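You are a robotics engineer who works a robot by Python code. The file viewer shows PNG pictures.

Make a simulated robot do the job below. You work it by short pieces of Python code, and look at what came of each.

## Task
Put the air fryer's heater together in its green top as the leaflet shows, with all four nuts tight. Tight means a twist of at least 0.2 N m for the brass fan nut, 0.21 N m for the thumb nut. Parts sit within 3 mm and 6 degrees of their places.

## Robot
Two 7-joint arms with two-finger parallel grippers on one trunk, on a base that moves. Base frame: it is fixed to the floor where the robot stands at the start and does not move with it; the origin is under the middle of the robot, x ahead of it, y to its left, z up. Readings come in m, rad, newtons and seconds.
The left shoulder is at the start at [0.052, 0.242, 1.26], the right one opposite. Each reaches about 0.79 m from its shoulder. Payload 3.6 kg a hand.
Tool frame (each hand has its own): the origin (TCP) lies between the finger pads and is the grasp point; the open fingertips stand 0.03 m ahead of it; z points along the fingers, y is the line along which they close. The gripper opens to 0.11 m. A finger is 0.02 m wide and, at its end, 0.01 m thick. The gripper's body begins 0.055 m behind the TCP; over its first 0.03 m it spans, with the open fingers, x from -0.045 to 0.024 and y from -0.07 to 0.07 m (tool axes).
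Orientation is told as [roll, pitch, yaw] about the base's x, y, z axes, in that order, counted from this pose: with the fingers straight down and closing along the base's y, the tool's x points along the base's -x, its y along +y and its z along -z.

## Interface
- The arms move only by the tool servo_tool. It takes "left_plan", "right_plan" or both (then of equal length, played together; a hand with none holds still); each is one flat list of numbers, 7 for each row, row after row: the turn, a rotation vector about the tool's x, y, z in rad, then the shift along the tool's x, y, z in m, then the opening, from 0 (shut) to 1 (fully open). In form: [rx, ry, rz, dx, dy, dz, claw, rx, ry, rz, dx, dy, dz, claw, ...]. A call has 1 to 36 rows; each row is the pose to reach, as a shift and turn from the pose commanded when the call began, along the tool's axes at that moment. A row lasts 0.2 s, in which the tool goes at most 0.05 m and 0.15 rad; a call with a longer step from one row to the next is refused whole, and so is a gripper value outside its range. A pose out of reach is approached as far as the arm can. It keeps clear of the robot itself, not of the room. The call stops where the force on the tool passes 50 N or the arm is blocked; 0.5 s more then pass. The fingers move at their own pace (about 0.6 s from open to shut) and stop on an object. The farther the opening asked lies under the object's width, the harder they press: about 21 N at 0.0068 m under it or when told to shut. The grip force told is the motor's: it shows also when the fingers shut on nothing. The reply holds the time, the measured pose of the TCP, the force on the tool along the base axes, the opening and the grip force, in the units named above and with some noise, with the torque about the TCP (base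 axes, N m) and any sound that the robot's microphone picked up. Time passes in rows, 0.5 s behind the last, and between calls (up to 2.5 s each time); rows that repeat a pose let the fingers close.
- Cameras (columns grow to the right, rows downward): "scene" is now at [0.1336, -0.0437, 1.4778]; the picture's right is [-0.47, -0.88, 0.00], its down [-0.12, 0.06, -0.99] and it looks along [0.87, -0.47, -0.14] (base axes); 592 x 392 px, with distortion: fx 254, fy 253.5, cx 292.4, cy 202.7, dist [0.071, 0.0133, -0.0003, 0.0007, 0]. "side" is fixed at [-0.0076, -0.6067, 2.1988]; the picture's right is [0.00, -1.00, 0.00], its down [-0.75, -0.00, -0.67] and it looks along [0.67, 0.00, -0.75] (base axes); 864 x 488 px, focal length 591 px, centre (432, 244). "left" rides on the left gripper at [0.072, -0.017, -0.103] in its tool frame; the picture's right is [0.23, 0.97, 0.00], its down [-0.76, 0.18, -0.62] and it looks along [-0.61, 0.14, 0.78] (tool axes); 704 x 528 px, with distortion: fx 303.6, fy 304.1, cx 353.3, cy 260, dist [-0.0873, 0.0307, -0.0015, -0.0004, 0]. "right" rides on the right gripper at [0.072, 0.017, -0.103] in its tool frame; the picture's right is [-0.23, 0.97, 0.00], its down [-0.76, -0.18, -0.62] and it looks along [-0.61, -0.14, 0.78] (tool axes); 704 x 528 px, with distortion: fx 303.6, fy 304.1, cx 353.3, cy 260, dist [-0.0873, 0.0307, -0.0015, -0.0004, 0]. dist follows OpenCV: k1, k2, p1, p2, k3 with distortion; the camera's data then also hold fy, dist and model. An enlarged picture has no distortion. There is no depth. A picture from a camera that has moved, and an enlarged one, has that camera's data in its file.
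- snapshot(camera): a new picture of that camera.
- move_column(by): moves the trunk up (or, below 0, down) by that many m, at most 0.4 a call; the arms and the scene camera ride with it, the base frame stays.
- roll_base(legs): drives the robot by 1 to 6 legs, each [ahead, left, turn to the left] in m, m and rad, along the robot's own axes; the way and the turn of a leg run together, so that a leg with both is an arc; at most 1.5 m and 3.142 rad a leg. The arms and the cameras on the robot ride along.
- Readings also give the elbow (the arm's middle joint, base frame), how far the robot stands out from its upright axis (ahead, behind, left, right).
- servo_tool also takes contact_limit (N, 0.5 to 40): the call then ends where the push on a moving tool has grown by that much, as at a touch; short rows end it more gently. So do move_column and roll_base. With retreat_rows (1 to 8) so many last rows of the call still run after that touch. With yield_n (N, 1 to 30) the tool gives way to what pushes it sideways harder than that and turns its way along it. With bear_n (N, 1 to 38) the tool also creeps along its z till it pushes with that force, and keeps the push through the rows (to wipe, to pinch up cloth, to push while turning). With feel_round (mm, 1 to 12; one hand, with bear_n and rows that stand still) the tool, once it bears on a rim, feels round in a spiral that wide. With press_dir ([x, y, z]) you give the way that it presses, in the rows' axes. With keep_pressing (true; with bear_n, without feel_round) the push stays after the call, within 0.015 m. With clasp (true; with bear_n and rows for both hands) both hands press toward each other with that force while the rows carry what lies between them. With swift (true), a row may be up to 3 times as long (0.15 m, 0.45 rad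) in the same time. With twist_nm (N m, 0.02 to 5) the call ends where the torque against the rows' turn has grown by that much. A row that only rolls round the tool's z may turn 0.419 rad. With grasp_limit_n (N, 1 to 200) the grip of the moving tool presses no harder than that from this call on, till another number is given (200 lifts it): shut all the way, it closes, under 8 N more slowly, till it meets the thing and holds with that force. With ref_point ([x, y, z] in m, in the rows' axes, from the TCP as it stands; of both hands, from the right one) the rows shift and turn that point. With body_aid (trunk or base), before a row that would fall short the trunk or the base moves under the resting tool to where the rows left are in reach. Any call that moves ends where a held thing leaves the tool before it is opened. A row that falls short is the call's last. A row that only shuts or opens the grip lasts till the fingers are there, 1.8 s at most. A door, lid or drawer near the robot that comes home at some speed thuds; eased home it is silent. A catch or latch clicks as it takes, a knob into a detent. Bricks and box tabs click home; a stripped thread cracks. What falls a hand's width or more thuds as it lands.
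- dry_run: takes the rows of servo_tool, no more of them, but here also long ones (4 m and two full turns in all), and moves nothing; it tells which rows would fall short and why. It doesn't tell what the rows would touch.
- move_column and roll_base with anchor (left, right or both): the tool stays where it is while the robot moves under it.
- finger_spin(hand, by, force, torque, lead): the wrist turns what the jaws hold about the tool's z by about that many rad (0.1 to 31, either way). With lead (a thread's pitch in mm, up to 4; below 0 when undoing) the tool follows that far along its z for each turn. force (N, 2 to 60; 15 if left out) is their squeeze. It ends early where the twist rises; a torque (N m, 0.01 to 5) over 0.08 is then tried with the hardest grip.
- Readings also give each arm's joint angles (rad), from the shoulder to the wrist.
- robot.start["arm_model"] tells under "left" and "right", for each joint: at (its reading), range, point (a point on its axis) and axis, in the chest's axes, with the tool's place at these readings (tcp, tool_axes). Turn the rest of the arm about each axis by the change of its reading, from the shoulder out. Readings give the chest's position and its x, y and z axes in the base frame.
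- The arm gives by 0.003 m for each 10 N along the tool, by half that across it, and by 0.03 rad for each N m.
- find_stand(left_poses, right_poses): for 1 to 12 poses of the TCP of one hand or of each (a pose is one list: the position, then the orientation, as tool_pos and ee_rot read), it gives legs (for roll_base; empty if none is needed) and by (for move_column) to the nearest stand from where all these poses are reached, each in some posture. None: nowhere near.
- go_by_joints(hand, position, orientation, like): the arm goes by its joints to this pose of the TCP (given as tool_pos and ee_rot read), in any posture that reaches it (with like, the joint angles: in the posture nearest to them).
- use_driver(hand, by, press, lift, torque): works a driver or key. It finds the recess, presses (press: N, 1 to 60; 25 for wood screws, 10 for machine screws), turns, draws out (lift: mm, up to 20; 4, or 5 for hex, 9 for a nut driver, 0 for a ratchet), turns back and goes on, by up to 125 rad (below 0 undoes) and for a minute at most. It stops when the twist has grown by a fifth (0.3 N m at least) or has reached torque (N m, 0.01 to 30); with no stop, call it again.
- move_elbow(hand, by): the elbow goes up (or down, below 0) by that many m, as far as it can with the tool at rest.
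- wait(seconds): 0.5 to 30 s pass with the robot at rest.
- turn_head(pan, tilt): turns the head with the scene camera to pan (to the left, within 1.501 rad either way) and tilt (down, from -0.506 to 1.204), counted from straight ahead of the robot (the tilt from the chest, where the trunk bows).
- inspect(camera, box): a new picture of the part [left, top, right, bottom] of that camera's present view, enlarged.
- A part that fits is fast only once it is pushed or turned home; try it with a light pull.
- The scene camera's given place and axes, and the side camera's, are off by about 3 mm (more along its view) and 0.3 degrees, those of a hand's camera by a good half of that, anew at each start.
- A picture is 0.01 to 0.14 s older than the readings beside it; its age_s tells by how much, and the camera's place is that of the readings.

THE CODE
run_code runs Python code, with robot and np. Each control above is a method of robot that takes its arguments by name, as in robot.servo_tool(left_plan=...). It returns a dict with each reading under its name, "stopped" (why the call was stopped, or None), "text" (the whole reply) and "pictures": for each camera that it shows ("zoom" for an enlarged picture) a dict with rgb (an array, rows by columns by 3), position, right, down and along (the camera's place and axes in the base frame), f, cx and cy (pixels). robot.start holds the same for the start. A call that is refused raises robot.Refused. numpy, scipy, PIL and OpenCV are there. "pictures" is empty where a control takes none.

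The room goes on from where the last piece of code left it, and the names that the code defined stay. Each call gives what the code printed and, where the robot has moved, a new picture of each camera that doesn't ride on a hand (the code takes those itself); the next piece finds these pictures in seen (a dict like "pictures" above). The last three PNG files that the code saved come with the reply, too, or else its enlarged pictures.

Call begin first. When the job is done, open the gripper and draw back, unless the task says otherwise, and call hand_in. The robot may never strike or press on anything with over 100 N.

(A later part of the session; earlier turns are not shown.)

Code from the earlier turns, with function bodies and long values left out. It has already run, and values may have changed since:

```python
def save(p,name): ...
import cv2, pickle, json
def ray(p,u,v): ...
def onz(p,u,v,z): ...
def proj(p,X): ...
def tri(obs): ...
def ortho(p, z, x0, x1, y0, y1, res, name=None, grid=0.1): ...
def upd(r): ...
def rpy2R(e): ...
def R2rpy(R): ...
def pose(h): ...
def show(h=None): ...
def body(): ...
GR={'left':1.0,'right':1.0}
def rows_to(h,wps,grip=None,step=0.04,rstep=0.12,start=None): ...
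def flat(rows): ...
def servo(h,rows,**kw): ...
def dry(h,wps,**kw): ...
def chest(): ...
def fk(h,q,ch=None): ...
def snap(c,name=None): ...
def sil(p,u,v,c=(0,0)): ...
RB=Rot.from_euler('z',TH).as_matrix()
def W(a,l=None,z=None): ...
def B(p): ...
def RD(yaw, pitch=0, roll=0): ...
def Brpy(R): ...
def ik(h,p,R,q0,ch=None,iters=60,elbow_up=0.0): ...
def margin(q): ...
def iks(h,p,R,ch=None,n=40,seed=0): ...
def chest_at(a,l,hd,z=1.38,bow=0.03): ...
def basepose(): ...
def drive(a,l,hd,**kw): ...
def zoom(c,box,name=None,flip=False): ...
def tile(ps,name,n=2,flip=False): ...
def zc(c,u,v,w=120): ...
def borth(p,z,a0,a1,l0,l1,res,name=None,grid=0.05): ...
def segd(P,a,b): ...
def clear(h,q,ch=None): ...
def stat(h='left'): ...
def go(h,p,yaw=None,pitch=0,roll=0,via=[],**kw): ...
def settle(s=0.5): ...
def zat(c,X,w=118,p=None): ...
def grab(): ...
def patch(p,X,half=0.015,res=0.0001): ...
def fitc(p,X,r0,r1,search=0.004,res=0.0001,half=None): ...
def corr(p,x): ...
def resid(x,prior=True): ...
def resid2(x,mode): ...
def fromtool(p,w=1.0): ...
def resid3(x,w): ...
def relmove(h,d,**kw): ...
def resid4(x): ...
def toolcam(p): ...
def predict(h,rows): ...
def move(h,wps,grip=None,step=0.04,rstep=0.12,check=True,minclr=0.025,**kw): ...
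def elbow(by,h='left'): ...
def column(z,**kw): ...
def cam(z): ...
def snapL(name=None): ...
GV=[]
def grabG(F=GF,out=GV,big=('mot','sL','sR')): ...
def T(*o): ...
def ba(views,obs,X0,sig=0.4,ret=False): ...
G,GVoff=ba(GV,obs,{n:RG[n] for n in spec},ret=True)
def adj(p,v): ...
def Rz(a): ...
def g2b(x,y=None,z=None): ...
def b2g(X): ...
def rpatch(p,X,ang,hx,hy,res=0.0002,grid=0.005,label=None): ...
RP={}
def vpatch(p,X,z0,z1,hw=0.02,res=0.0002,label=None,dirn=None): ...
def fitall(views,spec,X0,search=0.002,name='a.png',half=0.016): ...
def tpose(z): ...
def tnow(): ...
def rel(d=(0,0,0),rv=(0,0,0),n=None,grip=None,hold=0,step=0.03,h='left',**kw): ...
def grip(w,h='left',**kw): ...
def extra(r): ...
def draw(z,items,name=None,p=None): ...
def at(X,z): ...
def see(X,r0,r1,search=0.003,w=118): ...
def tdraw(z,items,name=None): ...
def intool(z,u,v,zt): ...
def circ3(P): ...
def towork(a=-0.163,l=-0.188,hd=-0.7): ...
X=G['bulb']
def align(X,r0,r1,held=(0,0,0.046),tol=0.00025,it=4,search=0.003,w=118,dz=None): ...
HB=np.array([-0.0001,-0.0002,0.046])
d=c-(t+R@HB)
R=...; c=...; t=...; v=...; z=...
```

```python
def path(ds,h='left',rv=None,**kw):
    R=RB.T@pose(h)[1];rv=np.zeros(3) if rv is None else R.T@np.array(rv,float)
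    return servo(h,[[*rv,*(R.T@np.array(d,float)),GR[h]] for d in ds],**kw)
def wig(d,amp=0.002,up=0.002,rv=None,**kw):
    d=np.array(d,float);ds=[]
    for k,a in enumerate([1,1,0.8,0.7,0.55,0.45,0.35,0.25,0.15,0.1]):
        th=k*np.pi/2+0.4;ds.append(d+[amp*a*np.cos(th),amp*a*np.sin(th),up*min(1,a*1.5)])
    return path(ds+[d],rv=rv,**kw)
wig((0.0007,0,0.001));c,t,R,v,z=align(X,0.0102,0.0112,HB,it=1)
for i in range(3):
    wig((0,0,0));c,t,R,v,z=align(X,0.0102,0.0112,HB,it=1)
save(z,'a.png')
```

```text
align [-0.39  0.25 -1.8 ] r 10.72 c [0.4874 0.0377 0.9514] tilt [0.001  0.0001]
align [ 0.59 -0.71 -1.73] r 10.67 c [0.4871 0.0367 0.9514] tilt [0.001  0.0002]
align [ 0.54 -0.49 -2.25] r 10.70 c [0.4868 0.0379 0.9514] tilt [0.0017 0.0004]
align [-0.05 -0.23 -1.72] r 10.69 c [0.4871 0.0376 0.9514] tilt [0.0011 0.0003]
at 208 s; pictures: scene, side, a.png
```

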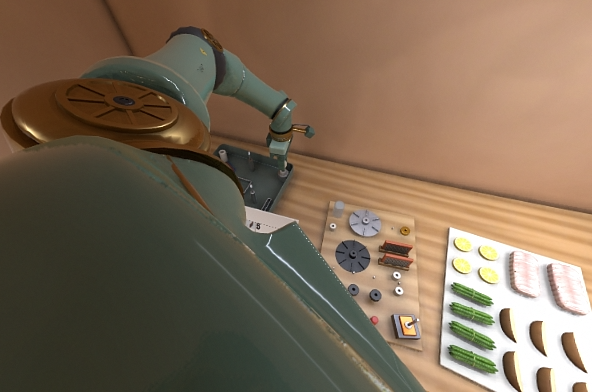

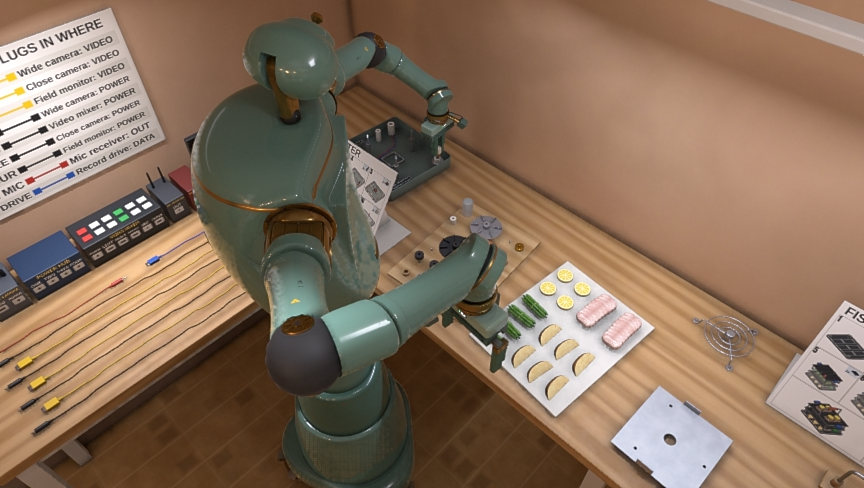

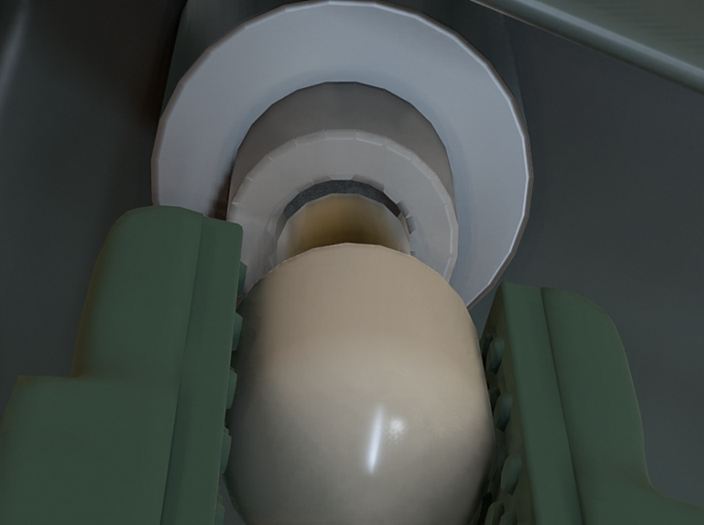

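```python
r=rel((0,0,-0.015),n=15,contact_limit=4);print(extra(r));r=settle(1);stat();print(extra(r))
c,t,R,v,z=align(X,0.0102,0.0112,HB,it=1)
save(z,'a.png')
```

```text
STOPPED: stopped in row 10 (left hand): the force on the tool changed by as much as was asked; the commanded pose now lies on the row's line, as far along as the tool got
["left joints allow a turn about the tool's z of: [1.745, -4.363]", "stopped in row 10 (left hand): the force on the tool changed by as much as was asked; the commanded pose now lies on the row's line, as far along as the tool got"]
left B [0.4861 0.0377 0.9928] rpy [-0.001  0.     1.641] F [-0.4  0.1  2. ] w 0.0201 gf 10.2 q [ 1.16  1.14 -2.05  1.01 -1.42  0.88 -1.29] clr [0.171 0.165 0.198 0.27 ] chz 1.4594
['left_mean force: [-0.24, 0.04, 1.41]', 'right_mean force: [0.02, 0.12, 0.08]']
align [-3.64  0.58  4.49] r 10.49 c [0.4834 0.0381 0.9514] tilt [ 0.0019 -0.0002]
at 212 s; pictures: scene, side, a.png
```

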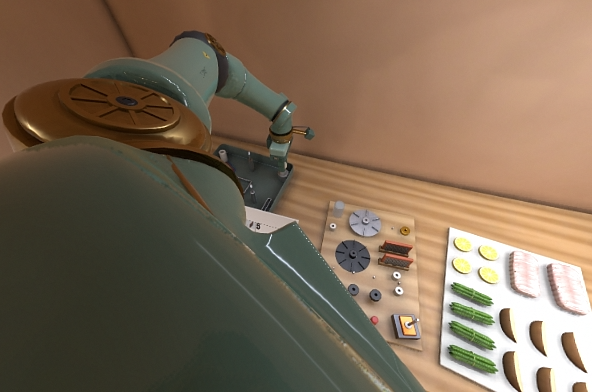

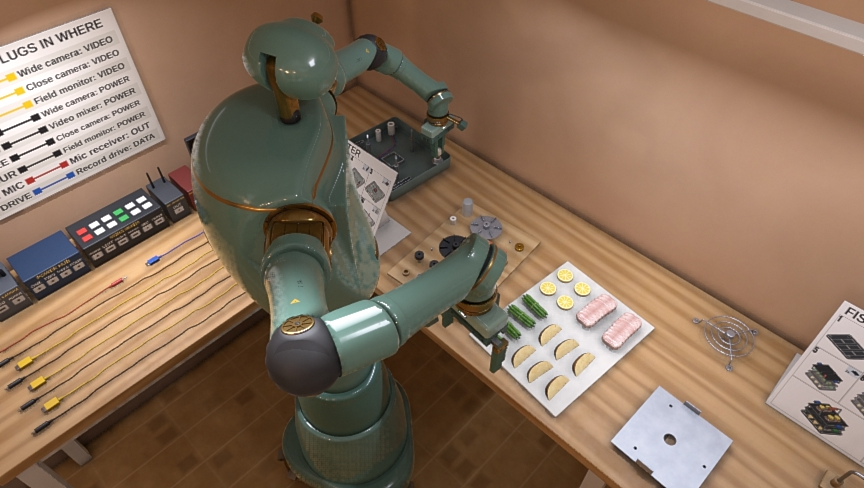

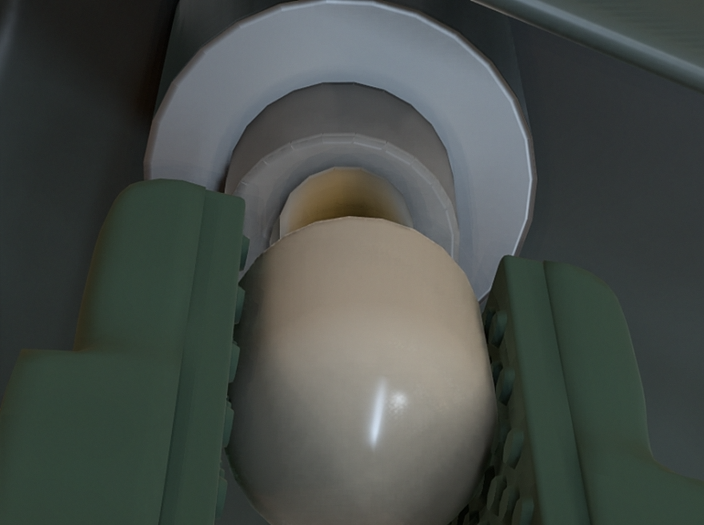

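```python
zs=zat('scene',at(X,0.96),99);zd=zat('side',at(X,0.96),144)
def up(z,k=3,c=None):
    im=z['rgb'];H,Wd=im.shape[:2];c=c or (Wd//2,H//2);w,h=Wd//(2*k),H//(2*k)
    return cv2.resize(im[c[1]-h:c[1]+h,c[0]-w:c[0]+w],None,fx=k,fy=k,interpolation=cv2.INTER_CUBIC)
tile([up(zs),up(zd,4)],'a.png')
```

```text
at 212 s; pictures: a.png
```

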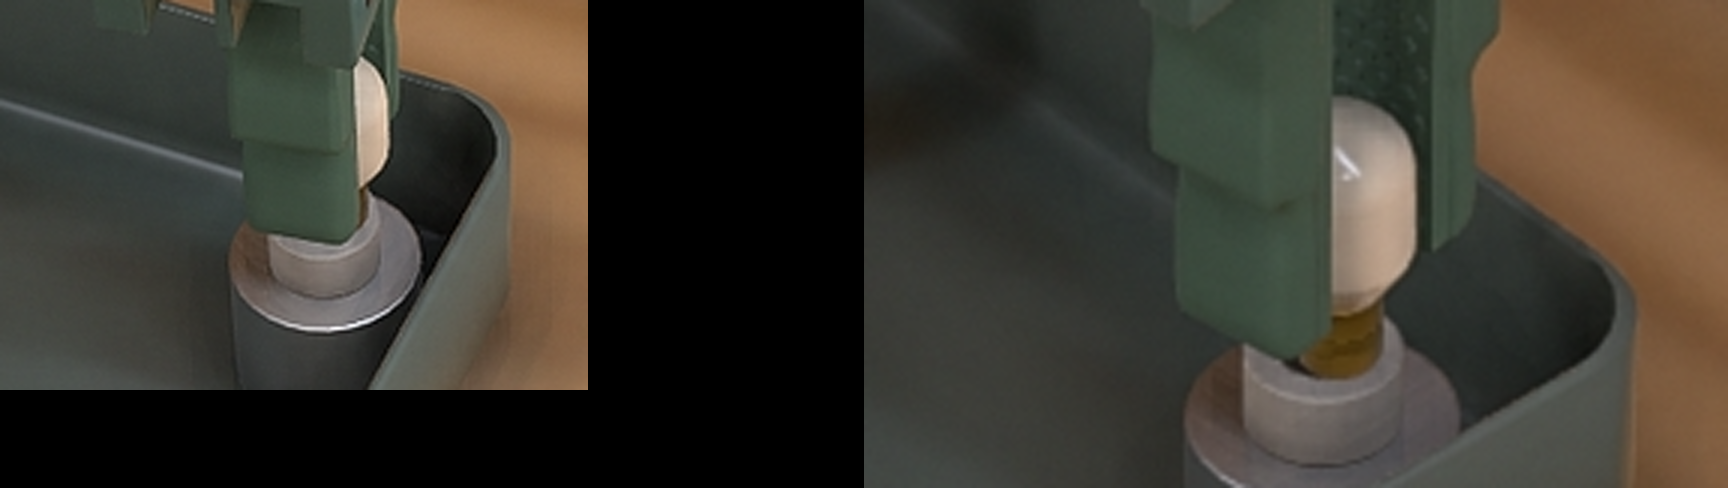

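```python
ztouch=z
rel((0,0,0.04));VV=[]
for yaw in [1.64,3.2,4.4,3.2,1.64,0.3]:
    go('left',(0.4866,0.038,1.035),yaw);settle();zz=zat('left',X);VV.append({'b':zz})
    c,r,v=fitc(cam(zz),X,0.006,0.0066,0.004);t,R=tpose(zz);print(yaw,c,round(r*1000,2),t,R.T@(c-t))
P_,o_=fitall(VV,{'b':('b',0.006,0.0066)},{'b':X},0.004);print(P_,o_*1000)
for i in [0,2,3,5]:
    print(fitc(adj(GV[i]['bulb'],GVoff[i]),X,0.006,0.0066,0.002)[:2])
go('left',(0.4866,0.038,1.035),1.64);stat()
```

```text
1.64 [0.4877 0.0363 0.9514] 6.24 [0.4876 0.0371 1.034 ] [0.0008 0.0001 0.0826]
3.2 [0.4869 0.0388 0.9514] 6.26 [0.4874 0.0404 1.0347] [-0.0007  0.0016  0.0833]
4.4 [0.4871 0.0394 0.9514] 6.28 [0.4878 0.0385 1.0349] [ 0.0006 -0.0009  0.0835]
3.2 [0.4875 0.0381 0.9514] 6.29 [0.4874 0.0373 1.0349] [ 0.0003 -0.0012  0.0835]
1.64 [0.4872 0.0384 0.9514] 6.26 [0.4876 0.0386 1.035 ] [0.0006 0.0007 0.0836]
0.3 [0.4869 0.0377 0.9514] 6.28 [0.4862 0.0375 1.0348] [-0.0009  0.0001  0.0833]
ba rms 0.02 bad []
{'b': array([0.487 , 0.0383, 0.95  ])} [[ 0.4478  1.1101  0.2465  0.6562 -0.4261 -0.0407]
 [ 0.1498 -0.5701 -0.1227 -0.4592 -0.2042  0.1192]
 [-0.3415 -0.2926  0.156  -0.3265  0.3694  0.0021]
 [ 0.2088  0.1555 -0.0415  0.1533 -0.2278 -0.0951]
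 [-0.4211 -0.3285 -0.1642 -0.3733  0.3976  0.0718]
 [-0.0662  0.3724 -0.0538  0.3412  0.0938  0.1197]]
(array([0.4858, 0.039 , 0.9514]), np.float64(0.0062970254328220555))
(array([0.4858, 0.039 , 0.9514]), np.float64(0.006306743093752142))
(array([0.4858, 0.039 , 0.9514]), np.float64(0.0062959165362715475))
(array([0.4858, 0.039 , 0.9514]), np.float64(0.0063036954389720495))
left B [0.4873 0.0385 1.0356] rpy [-0.009 -0.002  1.641] F [0.5 0.2 0.8] w 0.0201 gf 9.9 q [ 1.3   1.26 -2.06  1.17 -1.59  0.98 -1.21] clr [0.19  0.185 0.208 0.279] chz 1.4583
at 234 s; pictures: scene, side, a.png
```

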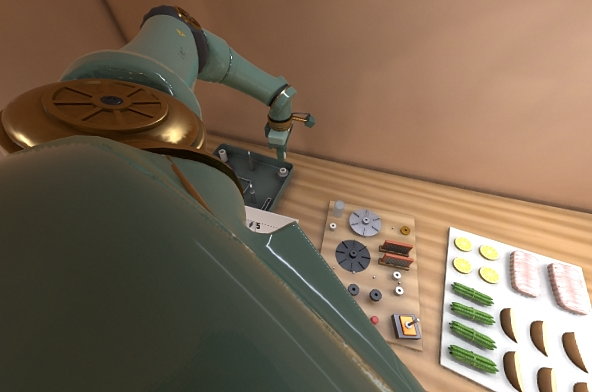

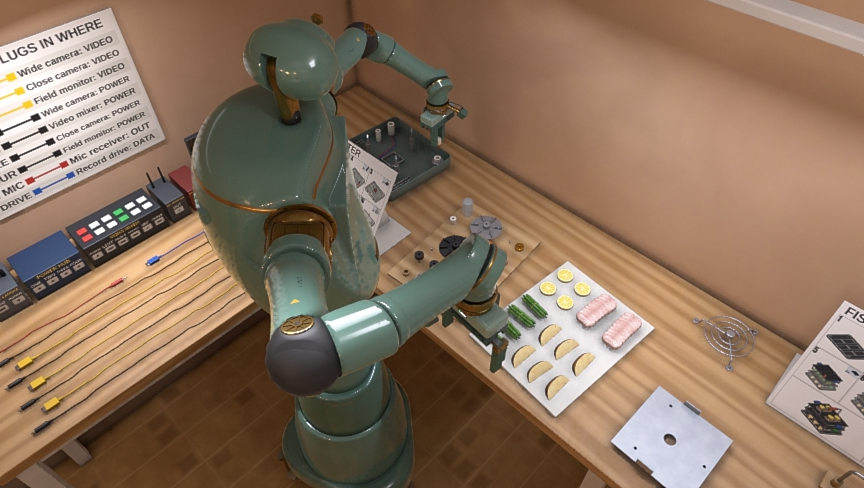

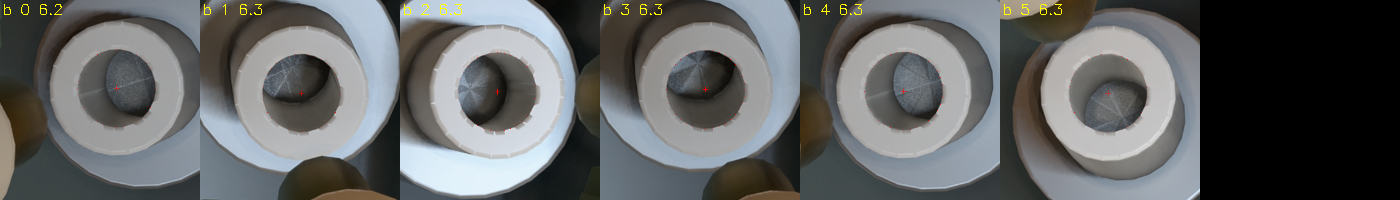

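```python
print('base',circ3([intool(ztouch,u,v,0.0423) for u,v in [(280,218),(291,194),(310,176),(335,168),(360,169),(385,181),(402,199),(411,220)]]))
print('sock',circ3([intool(ztouch,u,v,0.0423) for u,v in [(226,192),(245,168),(268,149),(296,137),(330,133),(362,137),(393,148),(420,168),(442,194),(455,222)]]))
X=np.array([0.487,0.0383,0.9505])
HB=np.array([0.0018,0.0,0.0423])
def hover(X,r0,r1,held,gap=0.002,tol=0.00045,it=6,search=0.003,w=118,first=None):
    """bring the held point 'gap' over the circle, retrying till aligned"""
    for i in range(it):
        settle();c,r,t,R,v,z=see(X,*(first if (first and i==0) else (r0,r1)),search,w);d=c-(t+R@np.array(held))
        print('hover',(d*1000).round(2),'r %.2f'%(r*1000),'c',c,'tilt',R[:2,2].round(4))
        if (np.linalg.norm(d[:2])<tol and abs(d[2]+gap)<0.0015) or i==it-1: break
        dz=d[2]+gap
        rv=np.cross(R[:,2],[0,0,-1.]);rv=rv if np.linalg.norm(rv)>0.004 else rv*0
        d=d-np.cross(rv,R@np.array(held))
        if dz<-0.006: rel((d[0],d[1],dz+0.001),rv=rv,n=3)
        else: path([(d[0]*0.8,d[1]*0.8,dz+0.003),(d[0]*0.8,d[1]*0.8,dz if abs(dz)>0.001 else 0)],rv=rv)
    return c,t,R,v,z
c,t,R,v,z=hover(X,0.0102,0.0112,HB)
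zd=zat('side',at(X,0.96),144)
tile([tdraw(z,[('c',HB,0.0059),('c',(HB[0],HB[1],(R.T@(c-t))[2]),0.0063,(0,255,0))]),up(zd,4)],'a.png')
```

```text
base (array([ 0.0013, -0.0004]), np.float64(0.005879537622395975))
sock (array([-0.0009, -0.0009]), np.float64(0.011034489902055746))
hover [ -0.86   1.25 -43.18] r 10.87 c [0.4871 0.0379 0.9505] tilt [0.0069 0.0024]
hover [ 0.18 -0.71 -3.19] r 10.76 c [0.4864 0.0371 0.9505] tilt [-0.0019 -0.0009]
hover [-0.13  0.51 -0.85] r 10.49 c [0.4872 0.0376 0.9505] tilt [-0.0013  0.0001]
hover [ 0.74  1.14 -2.3 ] r 10.97 c [0.4864 0.0383 0.9505] tilt [-0.0011 -0.0006]
hover [ 0.09 -0.7  -1.64] r 10.80 c [0.4869 0.038  0.9505] tilt [-0.0005  0.0001]
hover [-0.66 -0.87 -1.47] r 10.62 c [0.4873 0.0368 0.9505] tilt [-0.0008  0.0003]
at 242 s; pictures: scene, side, a.png
```

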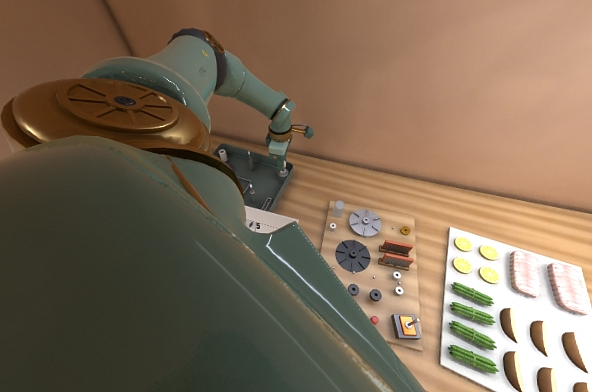

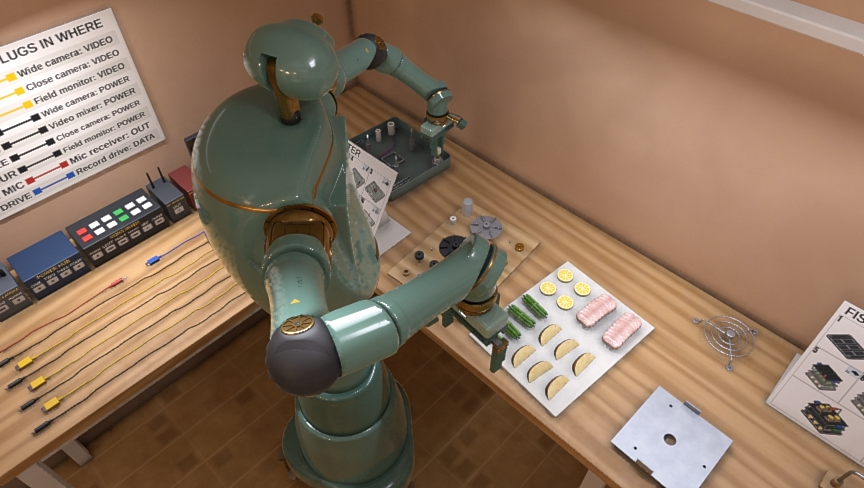

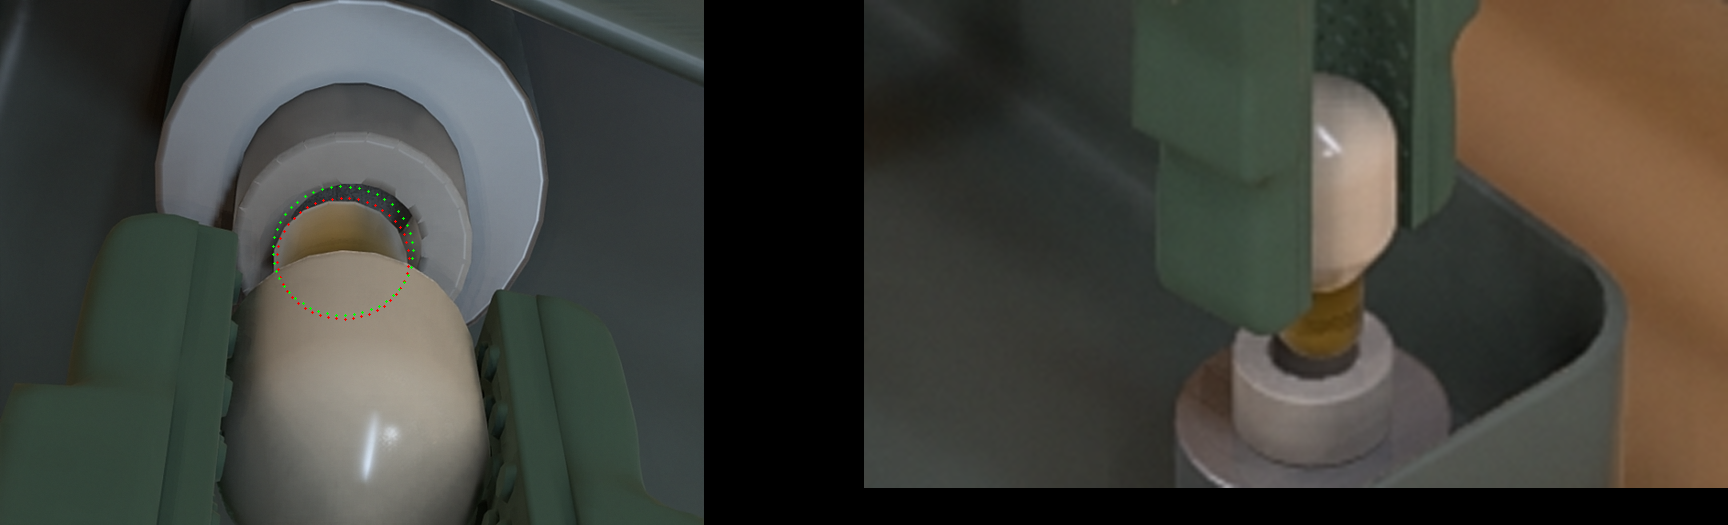

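```python
grip(0,grasp_limit_n=15)
path([(-0.0008,0,0.001),(-0.0008,0,-0.0005)])
r=rel((0,0,-0.014),n=14,contact_limit=3);stat()
z1=zat('left',X);print(tpose(z1)[0])
def feel(n=6,mm=3,h='left',rows=3,**kw):
    r=servo(h,[[0,0,0,0,0,0,GR[h]]]*rows,bear_n=n,feel_round=mm,**kw);print(extra(r));return r
if tpose(z1)[0][2]>0.989:
    feel(8,3);settle();stat()
z2=zat('left',X);print(tpose(z2)[0]);zd=zat('side',at(X,0.96),144)
tile([z1,z2,up(zd,4)],'a.png')
```

```text
STOPPED: stopped in row 14 (left hand): the force on the tool changed by as much as was asked; the commanded pose now lies on the row's line, as far along as the tool got
left B [0.4852 0.0399 0.9808] rpy [0.002 0.    1.639] F [ 4.4 -2.  -1.2] w 0.0199 gf 11.9 q [ 1.12  1.12 -2.05  0.96 -1.37  0.86 -1.32] clr [0.164 0.16  0.196 0.267] chz 1.4593
[0.4856 0.04   0.9809]
[0.4856 0.04   0.9809]
at 247 s; pictures: scene, side, a.png
```

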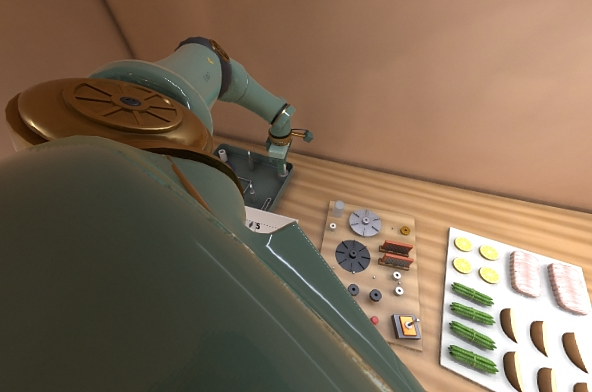

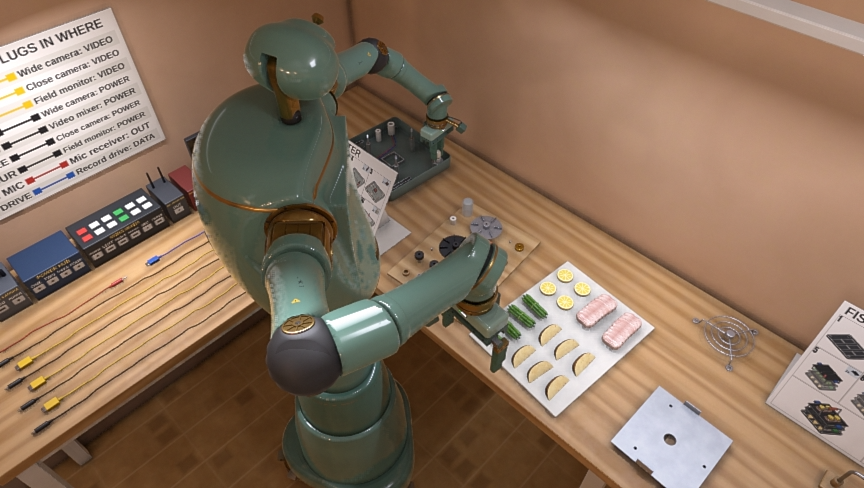

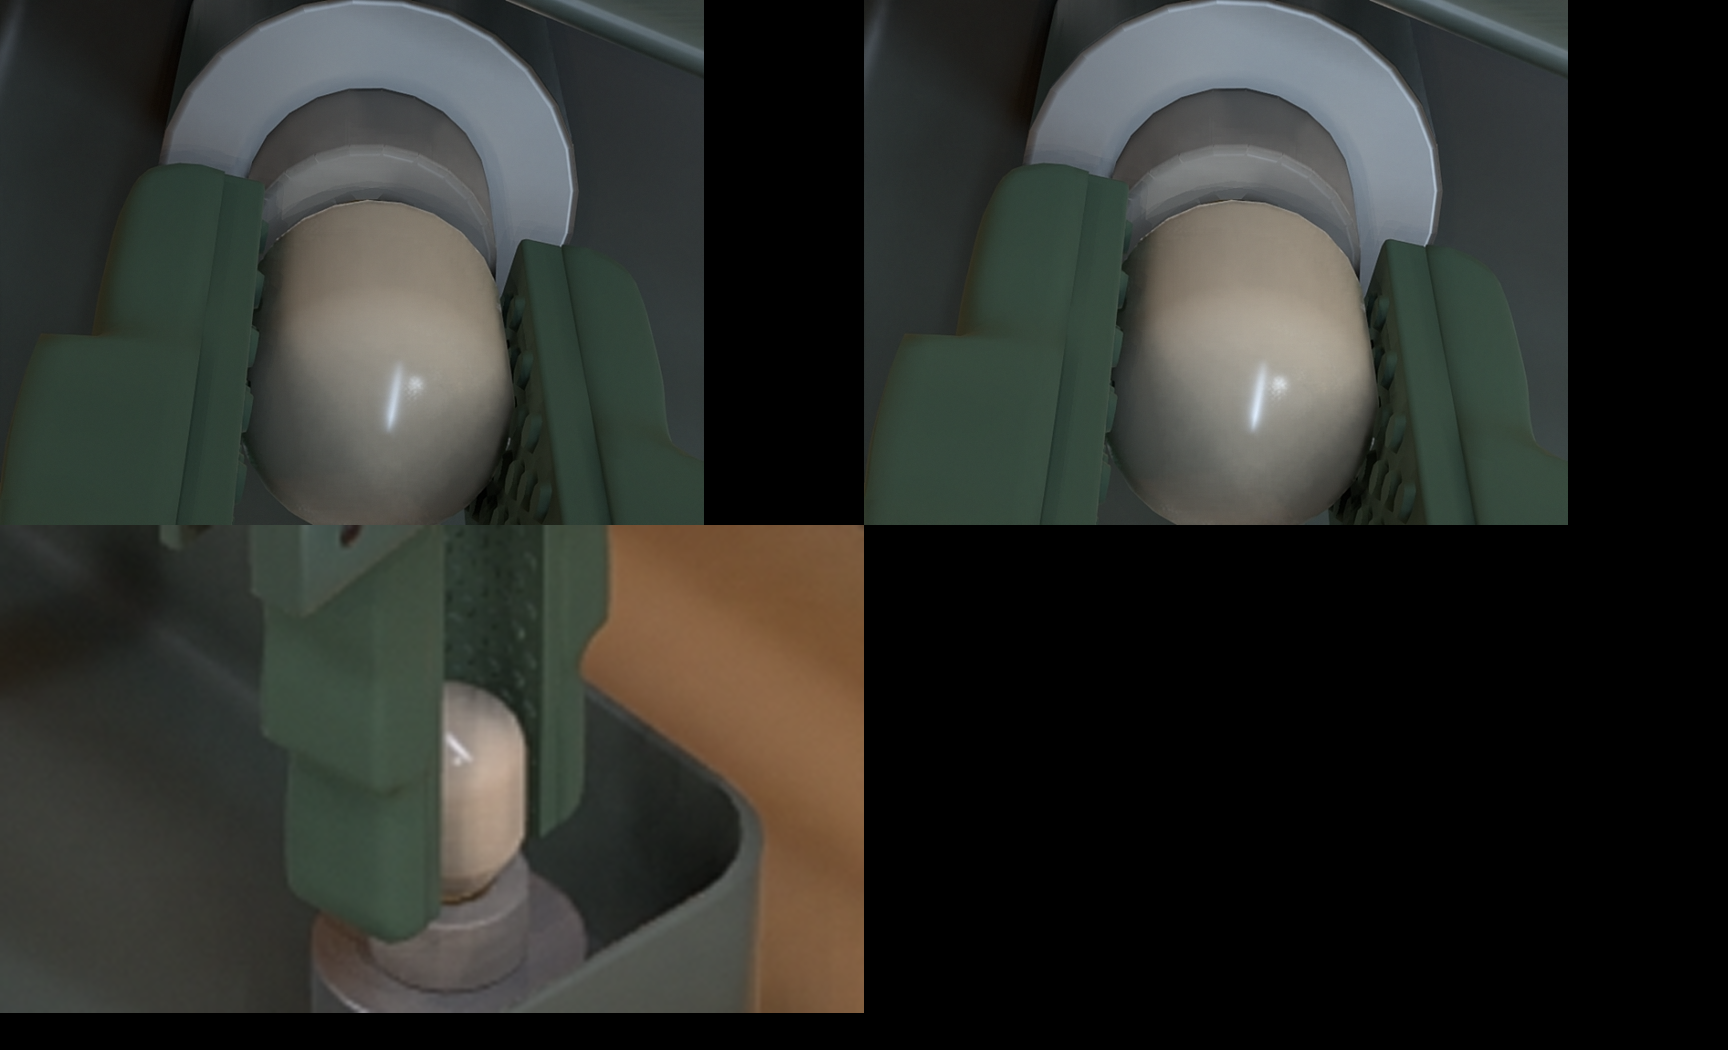

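```python
def F(s=1.0,h='left'):
    r=settle(s);return np.array(r[h+'_mean force'])@RB
rel((0.0007,-0.0003,0));print(F(),tnow()[0])
r=rel((0,0,-0.004),n=8,contact_limit=5);print(extra(r),F(),tnow()[0])
grip(0.034);rel((0,0,0.05),n=4);settle();stat()
z1=zat('left',at(X,0.96));zd=zat('side',at(X,0.96),144);zs=zat('scene',at(X,0.96),99)
tile([z1,up(zd,4),up(zs)],'a.png')
```

```text
[ 3.2786 -1.0457 -1.53  ] [0.4856 0.04   0.9808]
STOPPED: stopped in row 5 (left hand): the force on the tool changed by as much as was asked; the commanded pose now lies on the row's line, as far along as the tool got
["left joints allow a turn about the tool's z of: [1.571, -4.363]", "stopped in row 5 (left hand): the force on the tool changed by as much as was asked; the commanded pose now lies on the row's line, as far along as the tool got"] [ 1.3011 -1.827   1.04  ] [0.4859 0.0401 0.9807]
left B [0.4861 0.04   1.0311] rpy [0.002 0.    1.639] F [-0.3  0.7  0.5] w 0.0347 gf 0.0 q [ 1.3   1.24 -2.08  1.14 -1.54  0.97 -1.24] clr [0.189 0.183 0.205 0.277] chz 1.4583
at 254 s; pictures: scene, side, a.png
```

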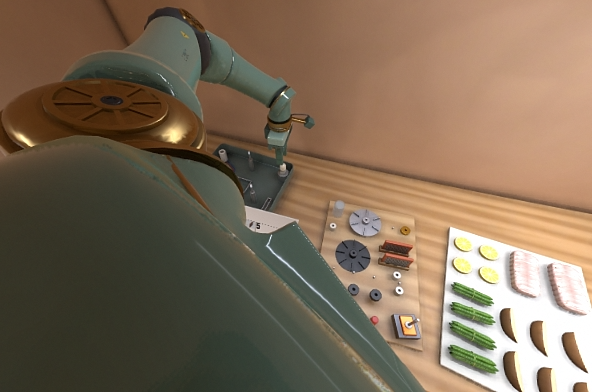

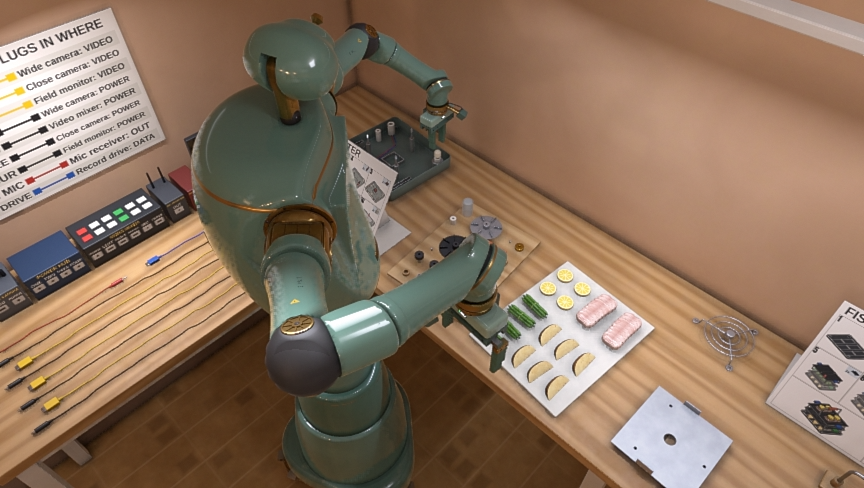

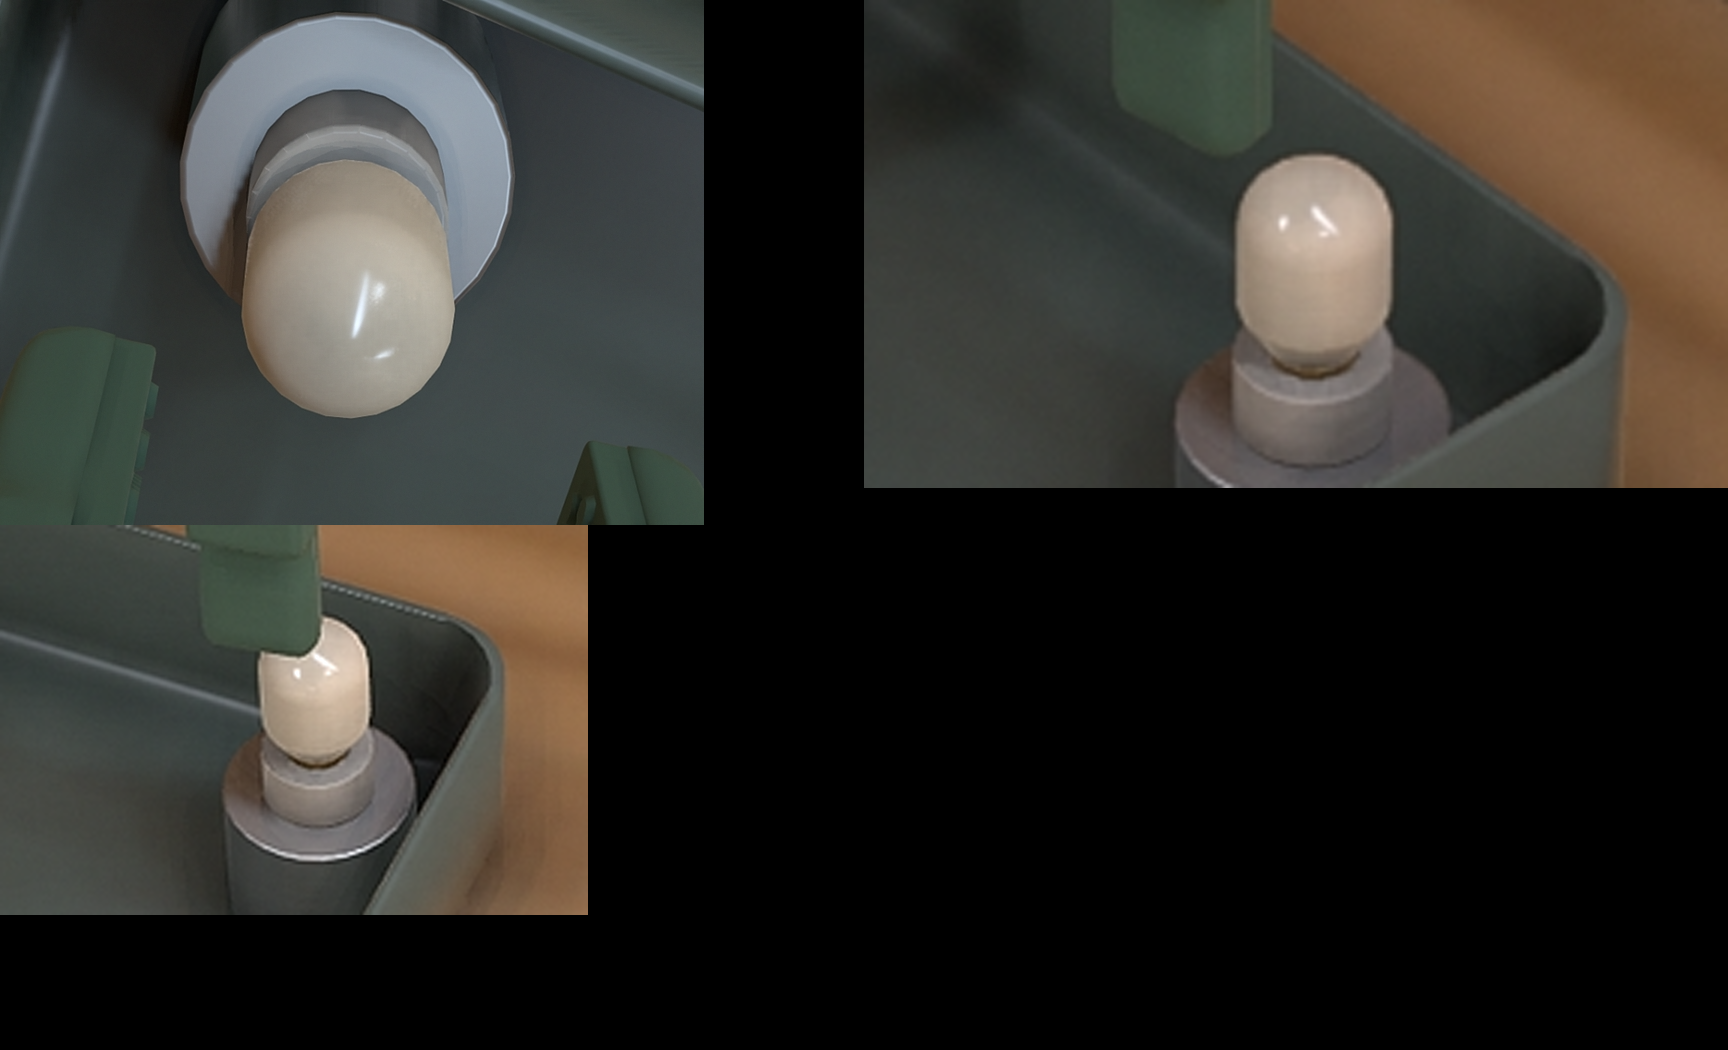

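```python
DG=np.array([0.0012,-0.0007,-0.001])
def park(grip=None,yaw=1.64):
    p=B(pose('left')[0])
    go('left',(0.40,-0.15,1.15),yaw,via=[(W(p[0],p[1],max(p[2],1.12)),None)],grip=grip)
def topick(a=-0.37,l=-0.36,hd=-0.7):
    drive(a,l,hd);elbow(0.1)
for n in ['red','blue']:
    rows=rows_to('left',[(W(at(G[n],1.08)),RD(1.64)),(W(at(G[n],0.98)),None)])
    print(n,robot.dry_run(left_plan=flat(rows))['text'],predict('left',rows))
park(0.034/0.11);topick();stat()
X=RP['red'].copy()
go('left',at(X,1.0),1.64,via=[(W(at(X,1.07)),RD(1.64))]);stat()
settle();c,r,t,R,v,z=see(X,0.0075,0.0083);print(c-X,r,R.T@(c-t));tile([z,v],'a.png')
```

```text
red left hand would fall short: row 10 (row 10: the arm is stretched; short by 0.01 m and 0.0 rad; the last pose is in reach with the trunk moved by -0.15 m; with body_aid the robot looks for a place from which the rows are in reach) (array([0.0714, 0.0703, 0.1555, 0.2263]), array([ 0.5112,  1.053 , -2.2037,  0.1003, -0.2454,  1.1959, -2.4483]))
blue left hand would fall short: row 7, 8, 9, 10 (row 7: the arm is stretched; short by 0.013 m and 0.0 rad; the last pose is in reach with the trunk moved by -0.15 m; with body_aid the robot looks for a place from which the rows are in reach) (array([0.0732, 0.0732, 0.1816, 0.2481]), array([ 0.6231,  0.9976, -2.5022,  0.0843,  0.0213,  1.2503, -2.4932]))
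drive None [-0.37   -0.3651 -0.703 ]
left B [ 0.1928 -0.3222  1.1519] rpy [0.002 0.001 1.644] F [-0.7  0.3 -0.6] w 0.0347 gf 0.1 q [ 1.96  1.03 -2.52  1.76 -1.76  1.1  -0.5 ] clr [0.283 0.202 0.132 0.264] chz 1.4645
left B [ 0.1011 -0.3247  1.    ] rpy [0.004 0.    1.644] F [0.2 0.4 0.7] w 0.0347 gf 0.1 q [ 1.29  0.99 -2.14  1.77 -2.24  0.96 -0.07] clr [0.174 0.122 0.133 0.254] chz 1.4642
[-0.0008  0.0004  0.    ] 0.007870721593914224 [-0.0017  0.0016  0.0586]
at 262 s; pictures: scene, side, a.png
```

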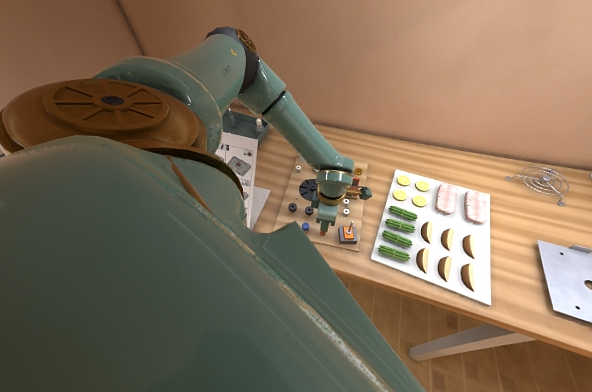

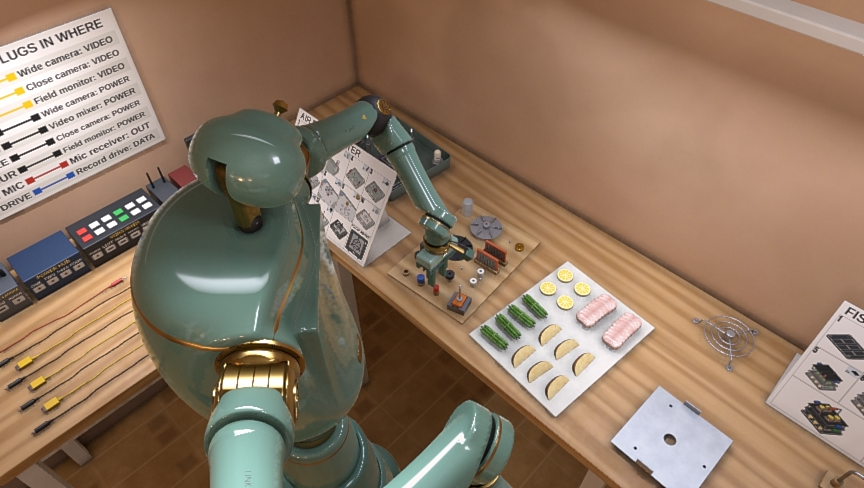

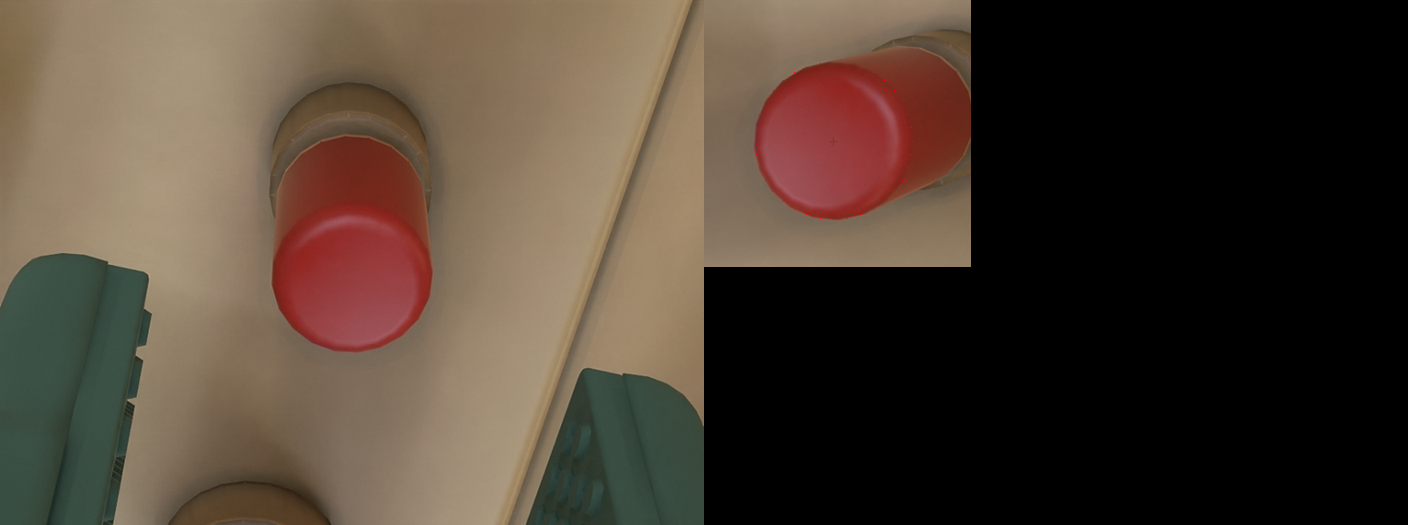

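```python
def locate(X,r0,r1,yaws,zt,search=0.003,w=118,name='b.png',**kw):
    V=[]
    for yaw in yaws:
        cur=Brpy(pose('left')[1])[2]
        go('left',at(X,zt),yaw,**kw);settle();V.append({'b':zat('left',X,w)})
    P,o=fitall(V,{'b':('b',r0,r1)},{'b':np.array(X)},search,name=name);print('locate',P['b'],(P['b']-X)*1000)
    return P['b']
def descend_to(X,r0,r1,ztcp,off=(0,0),search=0.003,limit=4,w=118):
    """centre the tool on the circle (plus a bench offset) and go down to ztcp"""
    settle();c,r,t,R,v,z=see(X,r0,r1,search,w);d=at(c,ztcp)+[off[0],off[1],0]-t
    rv=np.cross(R[:,2],[0,0,-1.]);rv=rv if np.linalg.norm(rv)>0.004 else rv*0
    rel((d[0],d[1],d[2]*0.2),rv=rv);rr=rel((0,0,d[2]*0.8),n=max(2,int(abs(d[2])/0.008)),contact_limit=limit)
    settle();c,r,t,R,v,z=see(X,r0,r1,search,w);print('at grasp: in tool',(R.T@(c-t)*1000).round(2),'r %.2f'%(r*1000),'t',t)
    return c,t,R,v,z
X=locate(X,0.0075,0.0083,[0.2,1.7,3.2,1.64],1.04)
c,t,R,v,z=descend_to(X,0.0075,0.0083,X[2]+0.0145)
r=grip(0,grasp_limit_n=18);settle(1.0);stat()
c,r,t,R,v,z2=see(X,0.0075,0.0083);print('gripped',(R.T@(c-t)*1000).round(2),t);tg=t.copy()
r=rel((0,0,0.03),n=10,contact_limit=8);settle();stat()
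z3=zat('left',at(X,0.945));tile([z,z2,z3],'a.png',2)
```

```text
ba rms 0.02 bad []
locate [ 0.1014 -0.3231  0.9433] [ 0.2514 -0.036   1.1912]
at grasp: in tool [ 0.14  0.27 15.04] r 7.77 t [ 0.1011 -0.3236  0.9584]
left B [ 0.0997 -0.3234  0.9584] rpy [0.    0.003 1.64 ] F [-0.  -0.4  1.3] w 0.0149 gf 15.0 q [ 1.02  0.96 -1.89  1.64 -2.33  0.99 -0.15] clr [0.139 0.099 0.134 0.254] chz 1.4639
gripped [ 0.47  0.07 15.13] [ 0.1008 -0.3238  0.9585]
left B [ 0.1007 -0.3231  0.9886] rpy [0.    0.003 1.64 ] F [-0.2 -0.5 -0.1] w 0.0149 gf 15.0 q [ 1.11  1.02 -1.93  1.74 -2.32  1.05 -0.14] clr [0.155 0.108 0.132 0.253] chz 1.4621
at 286 s; pictures: scene, side, b.png, a.png
```

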